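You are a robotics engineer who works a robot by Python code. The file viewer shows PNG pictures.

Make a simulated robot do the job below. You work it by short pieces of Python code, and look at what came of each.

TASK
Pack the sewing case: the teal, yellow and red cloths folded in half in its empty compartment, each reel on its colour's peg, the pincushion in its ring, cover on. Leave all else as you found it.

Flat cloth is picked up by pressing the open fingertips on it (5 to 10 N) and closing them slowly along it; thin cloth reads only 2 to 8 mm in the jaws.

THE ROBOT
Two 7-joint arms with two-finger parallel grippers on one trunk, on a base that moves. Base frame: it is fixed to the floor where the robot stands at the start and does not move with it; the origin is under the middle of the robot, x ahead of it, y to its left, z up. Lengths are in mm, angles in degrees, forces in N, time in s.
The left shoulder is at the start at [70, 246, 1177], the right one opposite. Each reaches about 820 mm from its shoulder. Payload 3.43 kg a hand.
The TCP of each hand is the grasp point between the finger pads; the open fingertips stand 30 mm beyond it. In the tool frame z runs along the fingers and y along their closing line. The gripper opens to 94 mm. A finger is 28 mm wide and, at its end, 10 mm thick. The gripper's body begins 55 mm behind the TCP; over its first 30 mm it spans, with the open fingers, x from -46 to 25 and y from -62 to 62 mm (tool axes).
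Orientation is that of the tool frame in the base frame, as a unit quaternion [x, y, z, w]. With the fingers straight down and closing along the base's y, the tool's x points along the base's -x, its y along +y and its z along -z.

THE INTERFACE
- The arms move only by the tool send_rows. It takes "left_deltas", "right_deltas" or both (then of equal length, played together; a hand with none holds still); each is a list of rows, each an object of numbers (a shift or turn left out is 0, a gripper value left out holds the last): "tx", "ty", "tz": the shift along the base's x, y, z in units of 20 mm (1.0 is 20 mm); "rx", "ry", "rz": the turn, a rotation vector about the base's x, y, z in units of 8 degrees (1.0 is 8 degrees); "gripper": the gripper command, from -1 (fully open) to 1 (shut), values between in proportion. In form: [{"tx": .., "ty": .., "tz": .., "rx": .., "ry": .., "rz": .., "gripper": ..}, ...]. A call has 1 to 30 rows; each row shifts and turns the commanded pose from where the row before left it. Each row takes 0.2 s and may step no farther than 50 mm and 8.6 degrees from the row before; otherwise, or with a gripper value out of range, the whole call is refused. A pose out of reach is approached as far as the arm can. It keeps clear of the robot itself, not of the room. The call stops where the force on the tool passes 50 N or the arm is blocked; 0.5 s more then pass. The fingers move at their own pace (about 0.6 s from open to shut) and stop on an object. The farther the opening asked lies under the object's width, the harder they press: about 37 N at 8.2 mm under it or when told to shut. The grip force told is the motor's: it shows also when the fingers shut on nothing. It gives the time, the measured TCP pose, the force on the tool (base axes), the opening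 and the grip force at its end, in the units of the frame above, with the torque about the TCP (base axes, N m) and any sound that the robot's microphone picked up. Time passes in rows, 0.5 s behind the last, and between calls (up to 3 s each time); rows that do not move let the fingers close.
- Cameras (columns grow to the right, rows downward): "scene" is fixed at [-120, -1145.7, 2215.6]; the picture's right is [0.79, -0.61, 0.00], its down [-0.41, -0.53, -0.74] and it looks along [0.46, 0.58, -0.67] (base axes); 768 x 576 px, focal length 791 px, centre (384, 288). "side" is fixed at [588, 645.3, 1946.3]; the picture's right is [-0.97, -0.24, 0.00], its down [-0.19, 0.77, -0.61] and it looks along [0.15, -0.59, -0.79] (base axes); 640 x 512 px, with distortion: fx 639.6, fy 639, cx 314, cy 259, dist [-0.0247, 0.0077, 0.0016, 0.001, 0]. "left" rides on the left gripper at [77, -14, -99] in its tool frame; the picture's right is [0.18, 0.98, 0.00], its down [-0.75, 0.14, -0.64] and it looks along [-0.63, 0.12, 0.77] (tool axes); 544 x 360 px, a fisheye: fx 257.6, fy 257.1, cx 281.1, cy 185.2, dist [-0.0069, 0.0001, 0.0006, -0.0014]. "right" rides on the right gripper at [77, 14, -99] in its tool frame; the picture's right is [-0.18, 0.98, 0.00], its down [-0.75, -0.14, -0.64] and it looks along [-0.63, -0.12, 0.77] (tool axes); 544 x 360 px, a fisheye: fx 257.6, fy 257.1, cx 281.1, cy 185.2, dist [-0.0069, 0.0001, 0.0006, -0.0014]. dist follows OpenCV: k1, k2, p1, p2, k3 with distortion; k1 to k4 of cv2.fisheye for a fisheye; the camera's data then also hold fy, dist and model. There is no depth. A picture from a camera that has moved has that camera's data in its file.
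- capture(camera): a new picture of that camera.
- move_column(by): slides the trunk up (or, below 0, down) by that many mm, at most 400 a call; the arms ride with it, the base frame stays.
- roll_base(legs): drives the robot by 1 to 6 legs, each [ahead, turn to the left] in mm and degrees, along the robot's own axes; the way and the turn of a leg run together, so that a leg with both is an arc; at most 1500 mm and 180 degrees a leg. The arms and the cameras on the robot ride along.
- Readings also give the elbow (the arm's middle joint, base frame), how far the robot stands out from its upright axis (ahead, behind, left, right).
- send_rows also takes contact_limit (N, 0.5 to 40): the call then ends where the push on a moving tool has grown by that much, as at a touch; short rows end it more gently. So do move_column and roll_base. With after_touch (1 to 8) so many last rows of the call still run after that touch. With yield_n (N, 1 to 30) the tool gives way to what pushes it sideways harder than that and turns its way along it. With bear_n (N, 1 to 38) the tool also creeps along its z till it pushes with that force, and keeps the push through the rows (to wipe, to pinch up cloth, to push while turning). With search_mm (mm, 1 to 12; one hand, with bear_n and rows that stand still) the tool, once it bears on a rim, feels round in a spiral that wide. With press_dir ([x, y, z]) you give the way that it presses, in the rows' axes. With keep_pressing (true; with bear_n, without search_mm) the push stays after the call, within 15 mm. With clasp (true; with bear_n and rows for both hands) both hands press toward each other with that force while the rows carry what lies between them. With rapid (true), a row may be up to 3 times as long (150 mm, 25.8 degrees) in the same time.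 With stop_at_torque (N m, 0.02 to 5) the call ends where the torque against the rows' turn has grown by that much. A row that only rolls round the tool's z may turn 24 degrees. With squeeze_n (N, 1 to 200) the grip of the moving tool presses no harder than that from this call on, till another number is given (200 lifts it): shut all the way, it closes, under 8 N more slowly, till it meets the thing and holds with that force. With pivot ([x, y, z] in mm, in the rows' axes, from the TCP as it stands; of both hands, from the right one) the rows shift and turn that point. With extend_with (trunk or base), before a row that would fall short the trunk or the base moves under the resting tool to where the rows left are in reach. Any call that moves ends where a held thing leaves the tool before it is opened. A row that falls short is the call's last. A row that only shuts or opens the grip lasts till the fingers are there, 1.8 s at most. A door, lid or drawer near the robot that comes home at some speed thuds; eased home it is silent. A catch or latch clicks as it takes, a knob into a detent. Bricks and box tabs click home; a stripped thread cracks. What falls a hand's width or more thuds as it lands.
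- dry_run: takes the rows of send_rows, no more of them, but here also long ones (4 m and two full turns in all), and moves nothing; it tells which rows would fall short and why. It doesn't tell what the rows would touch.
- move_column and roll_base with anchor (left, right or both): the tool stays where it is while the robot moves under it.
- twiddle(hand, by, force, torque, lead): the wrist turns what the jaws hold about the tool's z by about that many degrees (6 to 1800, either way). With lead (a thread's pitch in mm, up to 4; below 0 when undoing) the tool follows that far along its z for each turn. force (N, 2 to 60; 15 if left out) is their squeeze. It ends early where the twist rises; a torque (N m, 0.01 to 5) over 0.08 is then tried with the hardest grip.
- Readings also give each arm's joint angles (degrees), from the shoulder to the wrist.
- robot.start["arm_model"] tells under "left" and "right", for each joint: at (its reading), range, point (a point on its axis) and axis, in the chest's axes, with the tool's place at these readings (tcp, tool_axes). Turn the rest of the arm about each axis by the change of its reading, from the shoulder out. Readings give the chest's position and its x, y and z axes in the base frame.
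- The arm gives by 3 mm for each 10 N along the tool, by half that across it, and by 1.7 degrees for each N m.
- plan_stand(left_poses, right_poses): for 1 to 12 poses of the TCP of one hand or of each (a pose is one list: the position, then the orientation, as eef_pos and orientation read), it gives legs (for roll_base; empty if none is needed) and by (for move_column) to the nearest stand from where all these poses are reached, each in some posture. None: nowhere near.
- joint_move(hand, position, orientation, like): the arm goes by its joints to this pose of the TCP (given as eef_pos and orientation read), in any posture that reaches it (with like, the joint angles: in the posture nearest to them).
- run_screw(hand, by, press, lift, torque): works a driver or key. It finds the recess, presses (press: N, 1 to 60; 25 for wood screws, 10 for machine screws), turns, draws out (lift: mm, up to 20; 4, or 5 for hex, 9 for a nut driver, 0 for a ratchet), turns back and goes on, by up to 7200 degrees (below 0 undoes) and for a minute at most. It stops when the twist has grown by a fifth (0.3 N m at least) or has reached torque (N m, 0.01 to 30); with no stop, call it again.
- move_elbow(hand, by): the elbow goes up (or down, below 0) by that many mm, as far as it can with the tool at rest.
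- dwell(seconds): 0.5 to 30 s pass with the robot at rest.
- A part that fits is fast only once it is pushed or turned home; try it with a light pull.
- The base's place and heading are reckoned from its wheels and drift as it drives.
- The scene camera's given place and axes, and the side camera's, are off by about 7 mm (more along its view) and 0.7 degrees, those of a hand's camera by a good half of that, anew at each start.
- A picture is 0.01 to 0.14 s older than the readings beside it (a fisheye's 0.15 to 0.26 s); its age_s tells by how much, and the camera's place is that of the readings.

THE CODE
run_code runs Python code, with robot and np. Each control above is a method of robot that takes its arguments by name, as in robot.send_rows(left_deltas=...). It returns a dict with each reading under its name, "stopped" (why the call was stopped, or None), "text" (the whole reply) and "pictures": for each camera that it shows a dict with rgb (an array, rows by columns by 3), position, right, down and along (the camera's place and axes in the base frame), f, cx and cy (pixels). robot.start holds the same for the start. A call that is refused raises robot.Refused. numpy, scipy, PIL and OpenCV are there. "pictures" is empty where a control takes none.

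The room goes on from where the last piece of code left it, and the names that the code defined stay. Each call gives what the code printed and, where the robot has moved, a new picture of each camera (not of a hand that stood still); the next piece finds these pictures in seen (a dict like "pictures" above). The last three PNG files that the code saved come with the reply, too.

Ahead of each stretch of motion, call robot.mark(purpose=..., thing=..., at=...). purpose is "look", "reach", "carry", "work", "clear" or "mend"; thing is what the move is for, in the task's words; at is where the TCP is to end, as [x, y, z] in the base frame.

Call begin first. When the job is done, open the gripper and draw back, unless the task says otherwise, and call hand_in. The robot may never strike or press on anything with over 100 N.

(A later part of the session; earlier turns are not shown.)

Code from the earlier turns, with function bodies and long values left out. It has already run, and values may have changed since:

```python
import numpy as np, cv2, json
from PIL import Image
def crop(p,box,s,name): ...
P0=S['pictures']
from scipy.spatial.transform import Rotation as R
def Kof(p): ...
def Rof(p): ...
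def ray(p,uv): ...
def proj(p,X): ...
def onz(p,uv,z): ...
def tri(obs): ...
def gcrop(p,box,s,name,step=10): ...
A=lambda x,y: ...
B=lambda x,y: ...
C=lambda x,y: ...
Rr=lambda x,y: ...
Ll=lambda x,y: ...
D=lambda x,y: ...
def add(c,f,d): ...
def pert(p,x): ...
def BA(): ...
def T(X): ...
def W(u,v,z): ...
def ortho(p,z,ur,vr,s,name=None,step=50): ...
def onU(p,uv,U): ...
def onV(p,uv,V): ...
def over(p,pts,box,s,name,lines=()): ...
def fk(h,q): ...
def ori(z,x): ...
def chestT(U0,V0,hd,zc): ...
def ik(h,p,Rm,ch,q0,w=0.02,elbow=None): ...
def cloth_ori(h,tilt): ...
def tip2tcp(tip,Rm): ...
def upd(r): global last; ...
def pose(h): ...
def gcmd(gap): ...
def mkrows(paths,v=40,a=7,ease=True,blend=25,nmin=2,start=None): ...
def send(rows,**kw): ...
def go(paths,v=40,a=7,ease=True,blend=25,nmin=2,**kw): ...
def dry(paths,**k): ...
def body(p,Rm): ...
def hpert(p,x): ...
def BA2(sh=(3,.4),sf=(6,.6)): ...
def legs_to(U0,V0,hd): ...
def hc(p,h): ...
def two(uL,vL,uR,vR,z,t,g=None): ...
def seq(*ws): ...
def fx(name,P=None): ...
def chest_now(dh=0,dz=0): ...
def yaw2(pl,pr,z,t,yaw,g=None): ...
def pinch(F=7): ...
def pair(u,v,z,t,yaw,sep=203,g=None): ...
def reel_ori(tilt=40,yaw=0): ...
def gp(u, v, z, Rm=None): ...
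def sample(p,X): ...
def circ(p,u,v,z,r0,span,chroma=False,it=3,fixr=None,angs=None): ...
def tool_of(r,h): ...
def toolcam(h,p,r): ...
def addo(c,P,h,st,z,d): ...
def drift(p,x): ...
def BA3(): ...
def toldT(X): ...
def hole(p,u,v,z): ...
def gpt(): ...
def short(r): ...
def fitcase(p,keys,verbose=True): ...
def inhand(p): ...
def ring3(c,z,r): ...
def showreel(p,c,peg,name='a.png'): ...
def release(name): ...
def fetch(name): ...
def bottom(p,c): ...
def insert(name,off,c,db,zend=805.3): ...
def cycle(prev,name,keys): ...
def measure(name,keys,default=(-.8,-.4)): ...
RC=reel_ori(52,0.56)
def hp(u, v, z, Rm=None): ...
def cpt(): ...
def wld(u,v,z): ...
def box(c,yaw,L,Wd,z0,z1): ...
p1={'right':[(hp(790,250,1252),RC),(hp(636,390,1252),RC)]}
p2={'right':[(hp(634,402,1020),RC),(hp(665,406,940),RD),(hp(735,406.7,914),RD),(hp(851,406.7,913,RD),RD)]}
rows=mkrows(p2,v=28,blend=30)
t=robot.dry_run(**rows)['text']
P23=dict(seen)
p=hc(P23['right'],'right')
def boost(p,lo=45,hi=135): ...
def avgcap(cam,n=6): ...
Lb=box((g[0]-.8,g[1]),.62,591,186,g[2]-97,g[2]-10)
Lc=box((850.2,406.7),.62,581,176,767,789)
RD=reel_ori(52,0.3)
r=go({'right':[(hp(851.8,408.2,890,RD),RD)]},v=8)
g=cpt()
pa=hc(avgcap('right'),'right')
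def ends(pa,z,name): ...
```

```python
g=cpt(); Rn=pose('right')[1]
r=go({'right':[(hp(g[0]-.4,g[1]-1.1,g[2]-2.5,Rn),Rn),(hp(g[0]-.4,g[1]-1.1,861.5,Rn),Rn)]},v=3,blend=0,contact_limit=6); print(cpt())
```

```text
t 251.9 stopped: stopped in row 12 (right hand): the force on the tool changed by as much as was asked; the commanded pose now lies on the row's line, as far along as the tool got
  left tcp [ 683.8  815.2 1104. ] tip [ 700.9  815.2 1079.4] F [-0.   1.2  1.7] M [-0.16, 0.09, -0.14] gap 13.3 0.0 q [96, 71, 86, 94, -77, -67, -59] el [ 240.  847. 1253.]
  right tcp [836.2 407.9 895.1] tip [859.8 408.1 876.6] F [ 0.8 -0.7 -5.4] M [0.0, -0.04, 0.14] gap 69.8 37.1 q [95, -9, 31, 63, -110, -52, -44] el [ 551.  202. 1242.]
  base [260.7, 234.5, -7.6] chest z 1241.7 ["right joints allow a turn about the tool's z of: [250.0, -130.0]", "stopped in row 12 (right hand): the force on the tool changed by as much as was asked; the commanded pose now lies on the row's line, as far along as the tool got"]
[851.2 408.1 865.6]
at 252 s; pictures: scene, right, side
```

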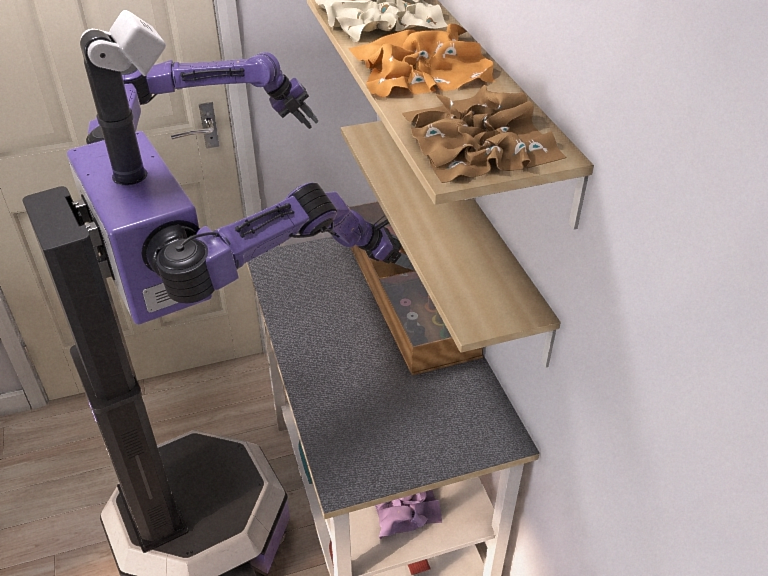

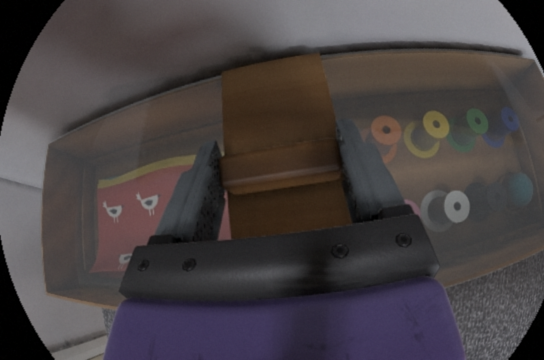

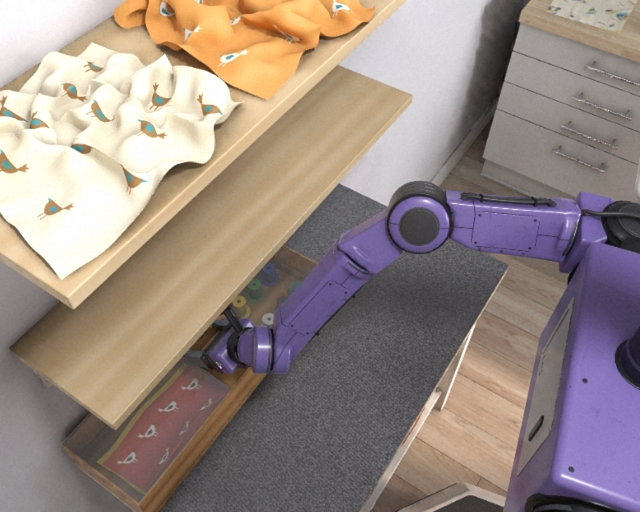

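```python
robot.mark(purpose='work',thing='cover',at=hp(851.2,408,862,Rn).tolist())
r=send({'right_deltas':[{'tz':-.06} for _ in range(5)]},contact_limit=16); print(cpt())
```

```text
t 253.2 stopped: None
  left tcp [ 682.   814.7 1105.1] tip [ 699.2  814.7 1080.5] F [0.3 1.1 1.7] M [-0.15, 0.12, -0.15] gap 13.3 0.1 q [96, 71, 86, 94, -77, -67, -59] el [ 240.  847. 1253.]
  right tcp [836.1 408.  895. ] tip [859.8 408.2 876.6] F [ 0.3 -0.9  6.9] M [0.01, 0.07, 0.12] gap 69.8 37.0 q [95, -9, 30, 62, -110, -52, -45] el [ 551.  203. 1240.]
  base [260.7, 234.5, -7.6] chest z 1241.9 ["right joints allow a turn about the tool's z of: [250.0, -130.0]"]
[851.2 408.2 865.5]
at 253 s; pictures: scene, side
```

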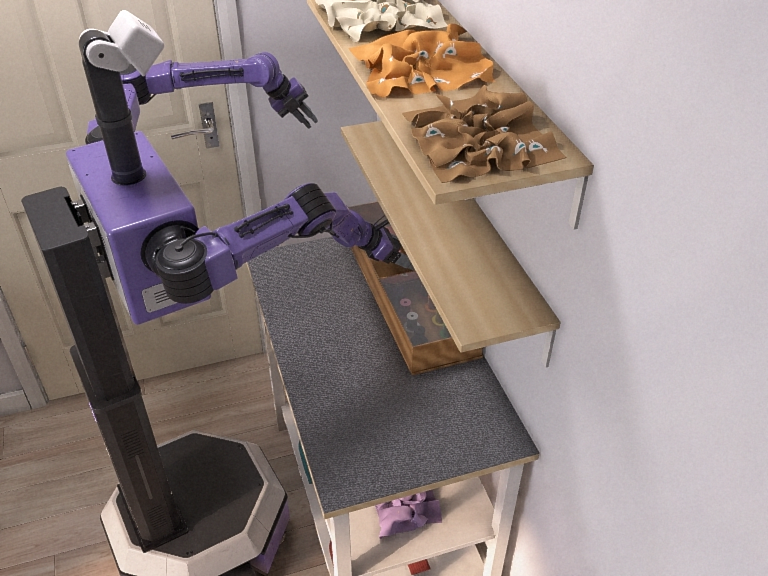

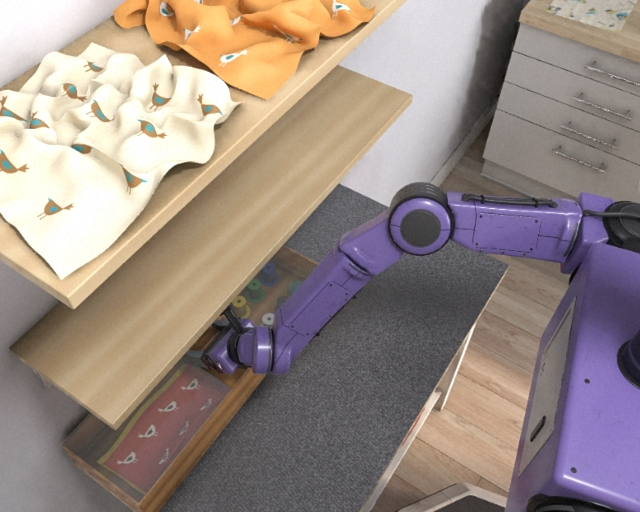

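```python
robot.mark(purpose='clear',thing='cover',at=hp(690,390,960,Rn).tolist())
r=send({'right_deltas':[{'tz':.11},{'tz':.1},{'gripper':-1.0}],'left_deltas':[{'tx':0.},{'tx':0.},{'gripper':-1.0}]}); print(cpt())
g=cpt(); Rn=pose('right')[1]
path={'right':[(hp(g[0]-25,g[1],g[2]+28,Rn),Rn),(hp(760,402,915,Rn),Rn),(hp(680,385,965,Rn),Rn)]}
rows=mkrows(path,v=25,blend=14); t=robot.dry_run(**rows)['text']; print(t); assert 'every row' in t and r['right_finger_gap']>85
r=send(rows)
```

```text
t 255.2 stopped: None
  left tcp [ 683.1  813.7 1104.6] tip [ 700.3  813.8 1080. ] F [-0.1  1.4  1.4] M [-0.17, 0.06, -0.13] gap 93.4 0.1 q [96, 71, 86, 94, -77, -67, -59] el [ 240.  847. 1253.]
  right tcp [837.1 407.1 892.5] tip [860.8 407.2 874.1] F [ 0.5 -0.4 -0.6] M [-0.01, -0.05, 0.04] gap 93.9 0.1 q [95, -9, 30, 62, -111, -52, -44] el [ 551.  203. 1239.]
  base [260.7, 234.5, -7.6] chest z 1241.8 ["left joints allow a turn about the tool's z of: [110.0, -230.0]", "right joints allow a turn about the tool's z of: [250.0, -130.0]"]
[852.2 407.2 863. ]
every row is in reach
t 257.8 stopped: None
  left tcp [ 683.4  813.9 1104.4] tip [ 700.5  814.  1079.8] F [0.3 1.1 1.3] M [-0.14, 0.09, -0.11] gap 93.4 0.0 q [96, 71, 85, 94, -77, -67, -59] el [ 240.  846. 1253.]
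  right tcp [665.3 385.2 994.8] tip [689.  385.4 976.4] F [ 0.8 -0.5 -0.7] M [-0.01, -0.01, 0.05] gap 93.9 0.0 q [124, -7, 40, 112, -102, -74, -17] el [ 518.  186. 1383.]
  base [260.7, 234.5, -7.6] chest z 1242.2 ["right joints allow a turn about the tool's z of: [250.0, -150.0]"]
at 258 s; pictures: scene, right, left, side
```

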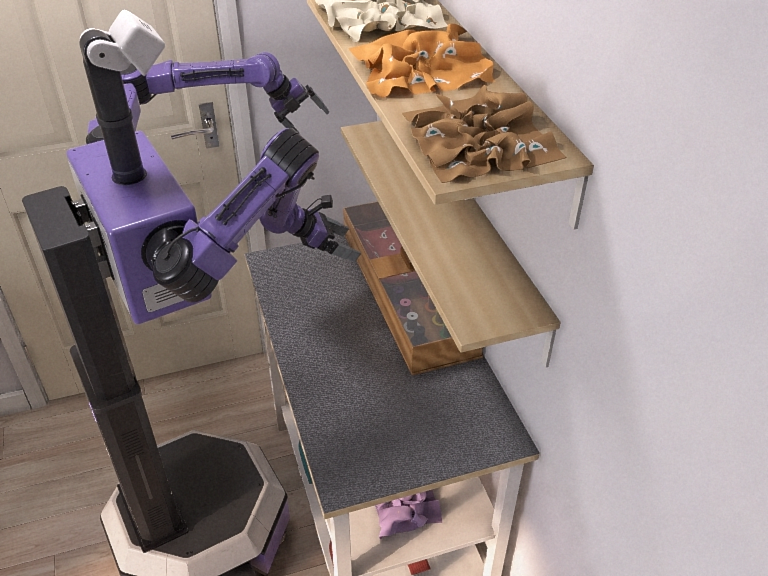

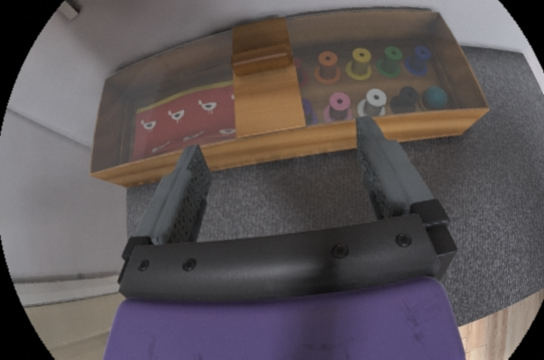

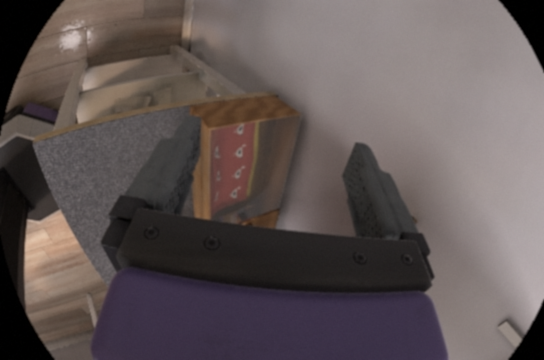

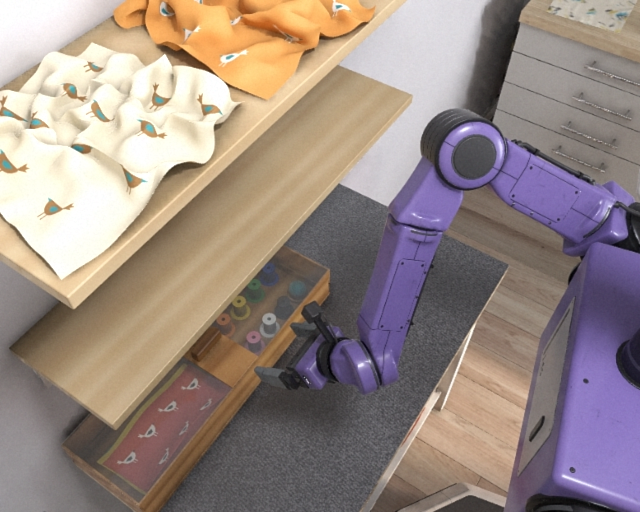

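```python
ra=avgcap('right'); sa=avgcap('scene'); da=avgcap('side')
crop(ra,(80,0,500,200),3.3,'a.png')
Lb=box((850.2,406.7),.62,591,186,767.5,854.5)
over(fx('scene',{'scene':sa}),[],(330,190,500,385),6,'b.png',lines=Lb[:2])
h=hc(ra,'right'); print([T(onz(h,uv,854.5)) for uv in [(91.5,176),(489,109),(107,79),(436,9)]])
Image.fromarray(np.vstack([np.hstack([cv2.resize(P0['scene']['rgb'][0:210,300:620],None,fx=2,fy=2),cv2.resize(sa['rgb'][0:210,300:620],None,fx=2,fy=2)]),np.hstack([cv2.resize(P0['scene']['rgb'][400:576,260:580],None,fx=2,fy=2),cv2.resize(sa['rgb'][400:576,260:580],None,fx=2,fy=2)])])).save('c.png')
```

```text
[array([750.2, 695.3, 854.5]), array([758.1, 109.3, 854.5]), array([934.9, 696.4, 854.5]), array([952.6, 112.5, 854.5])]
at 258 s; pictures: a.png, b.png, c.png
```

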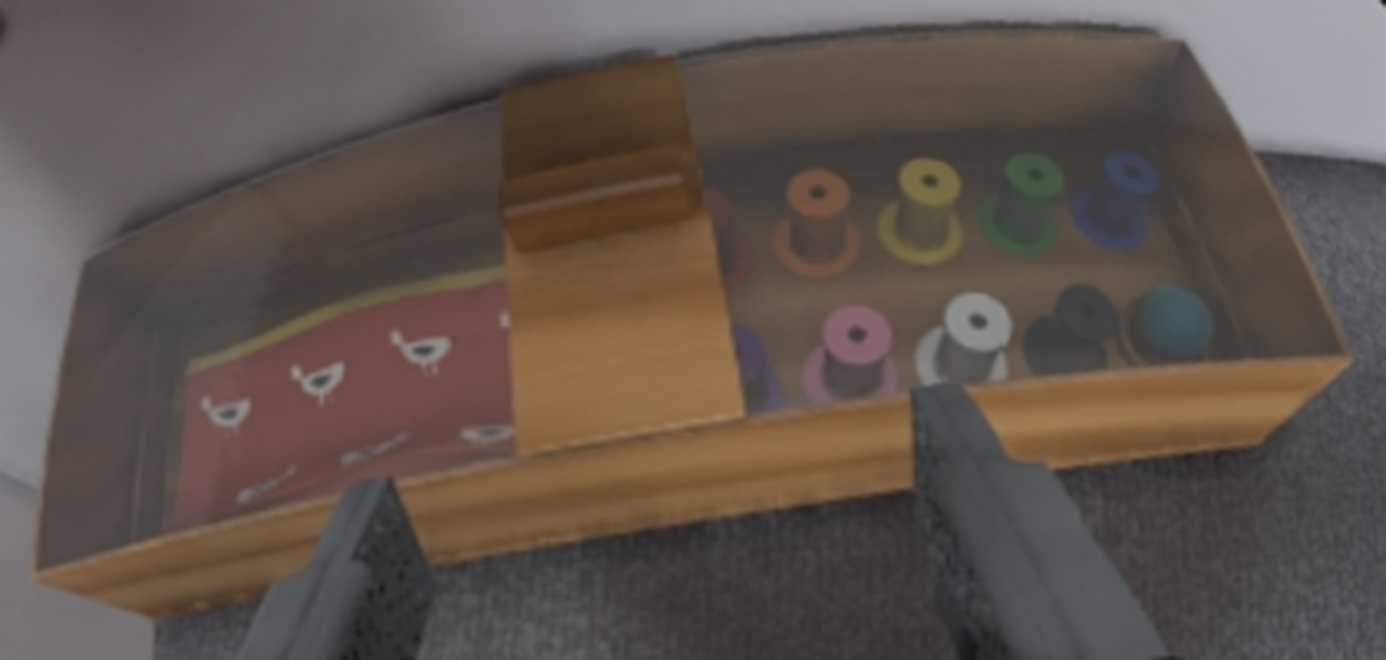

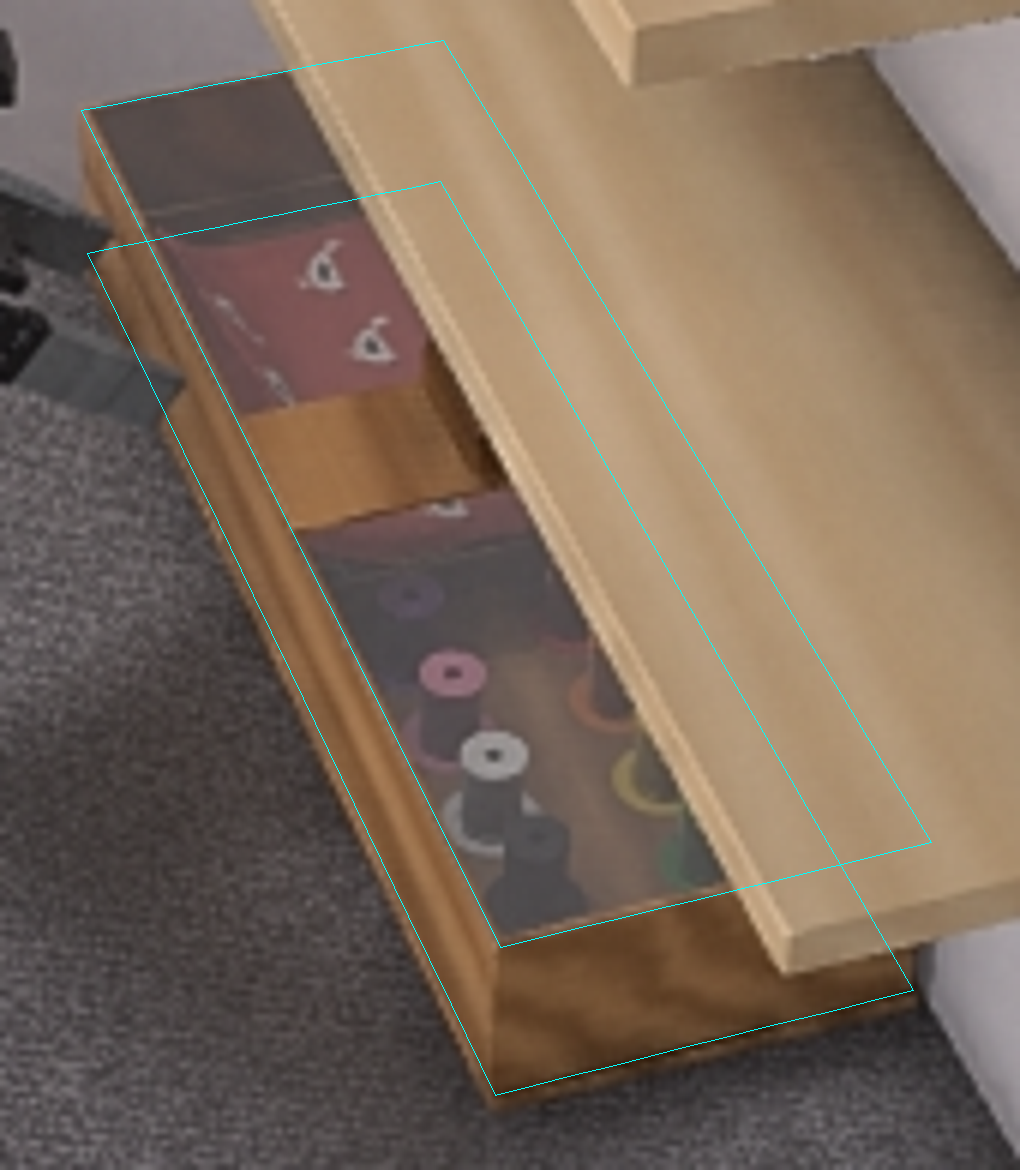

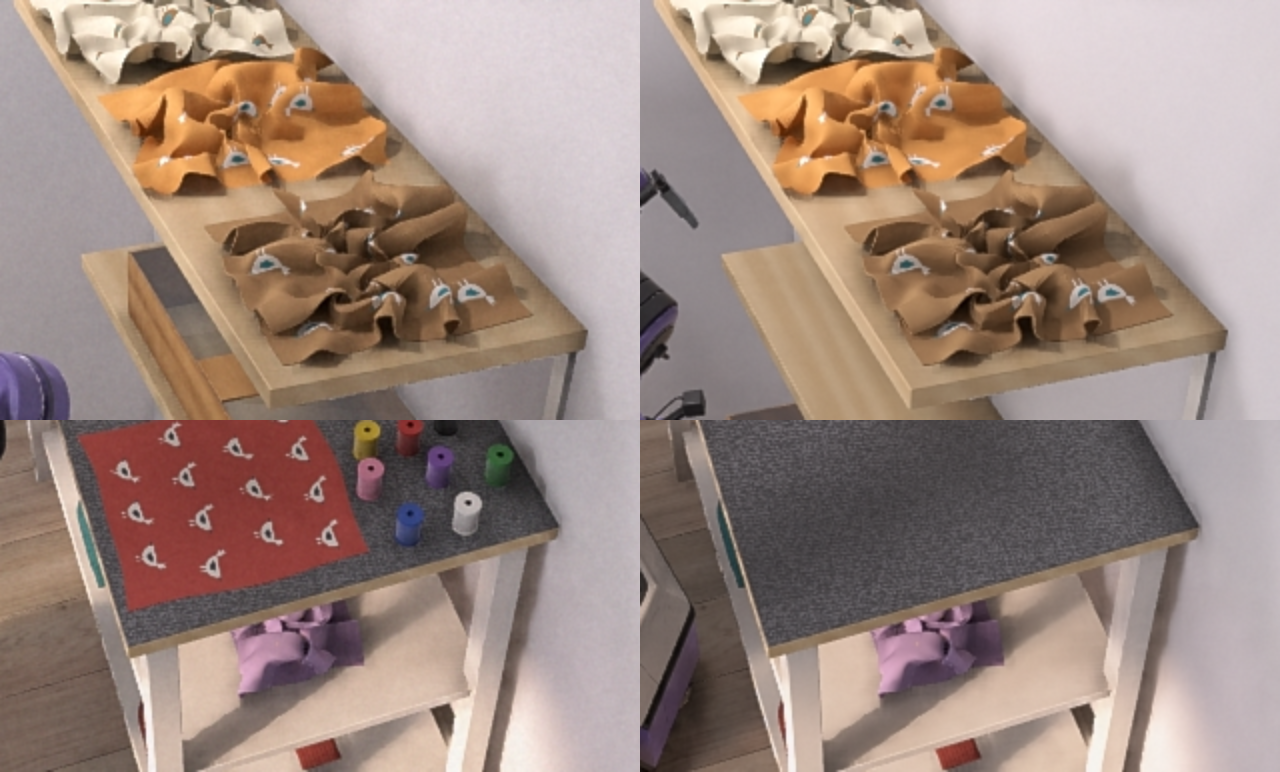

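Request:
hand_in()

```text
Handed in.
```

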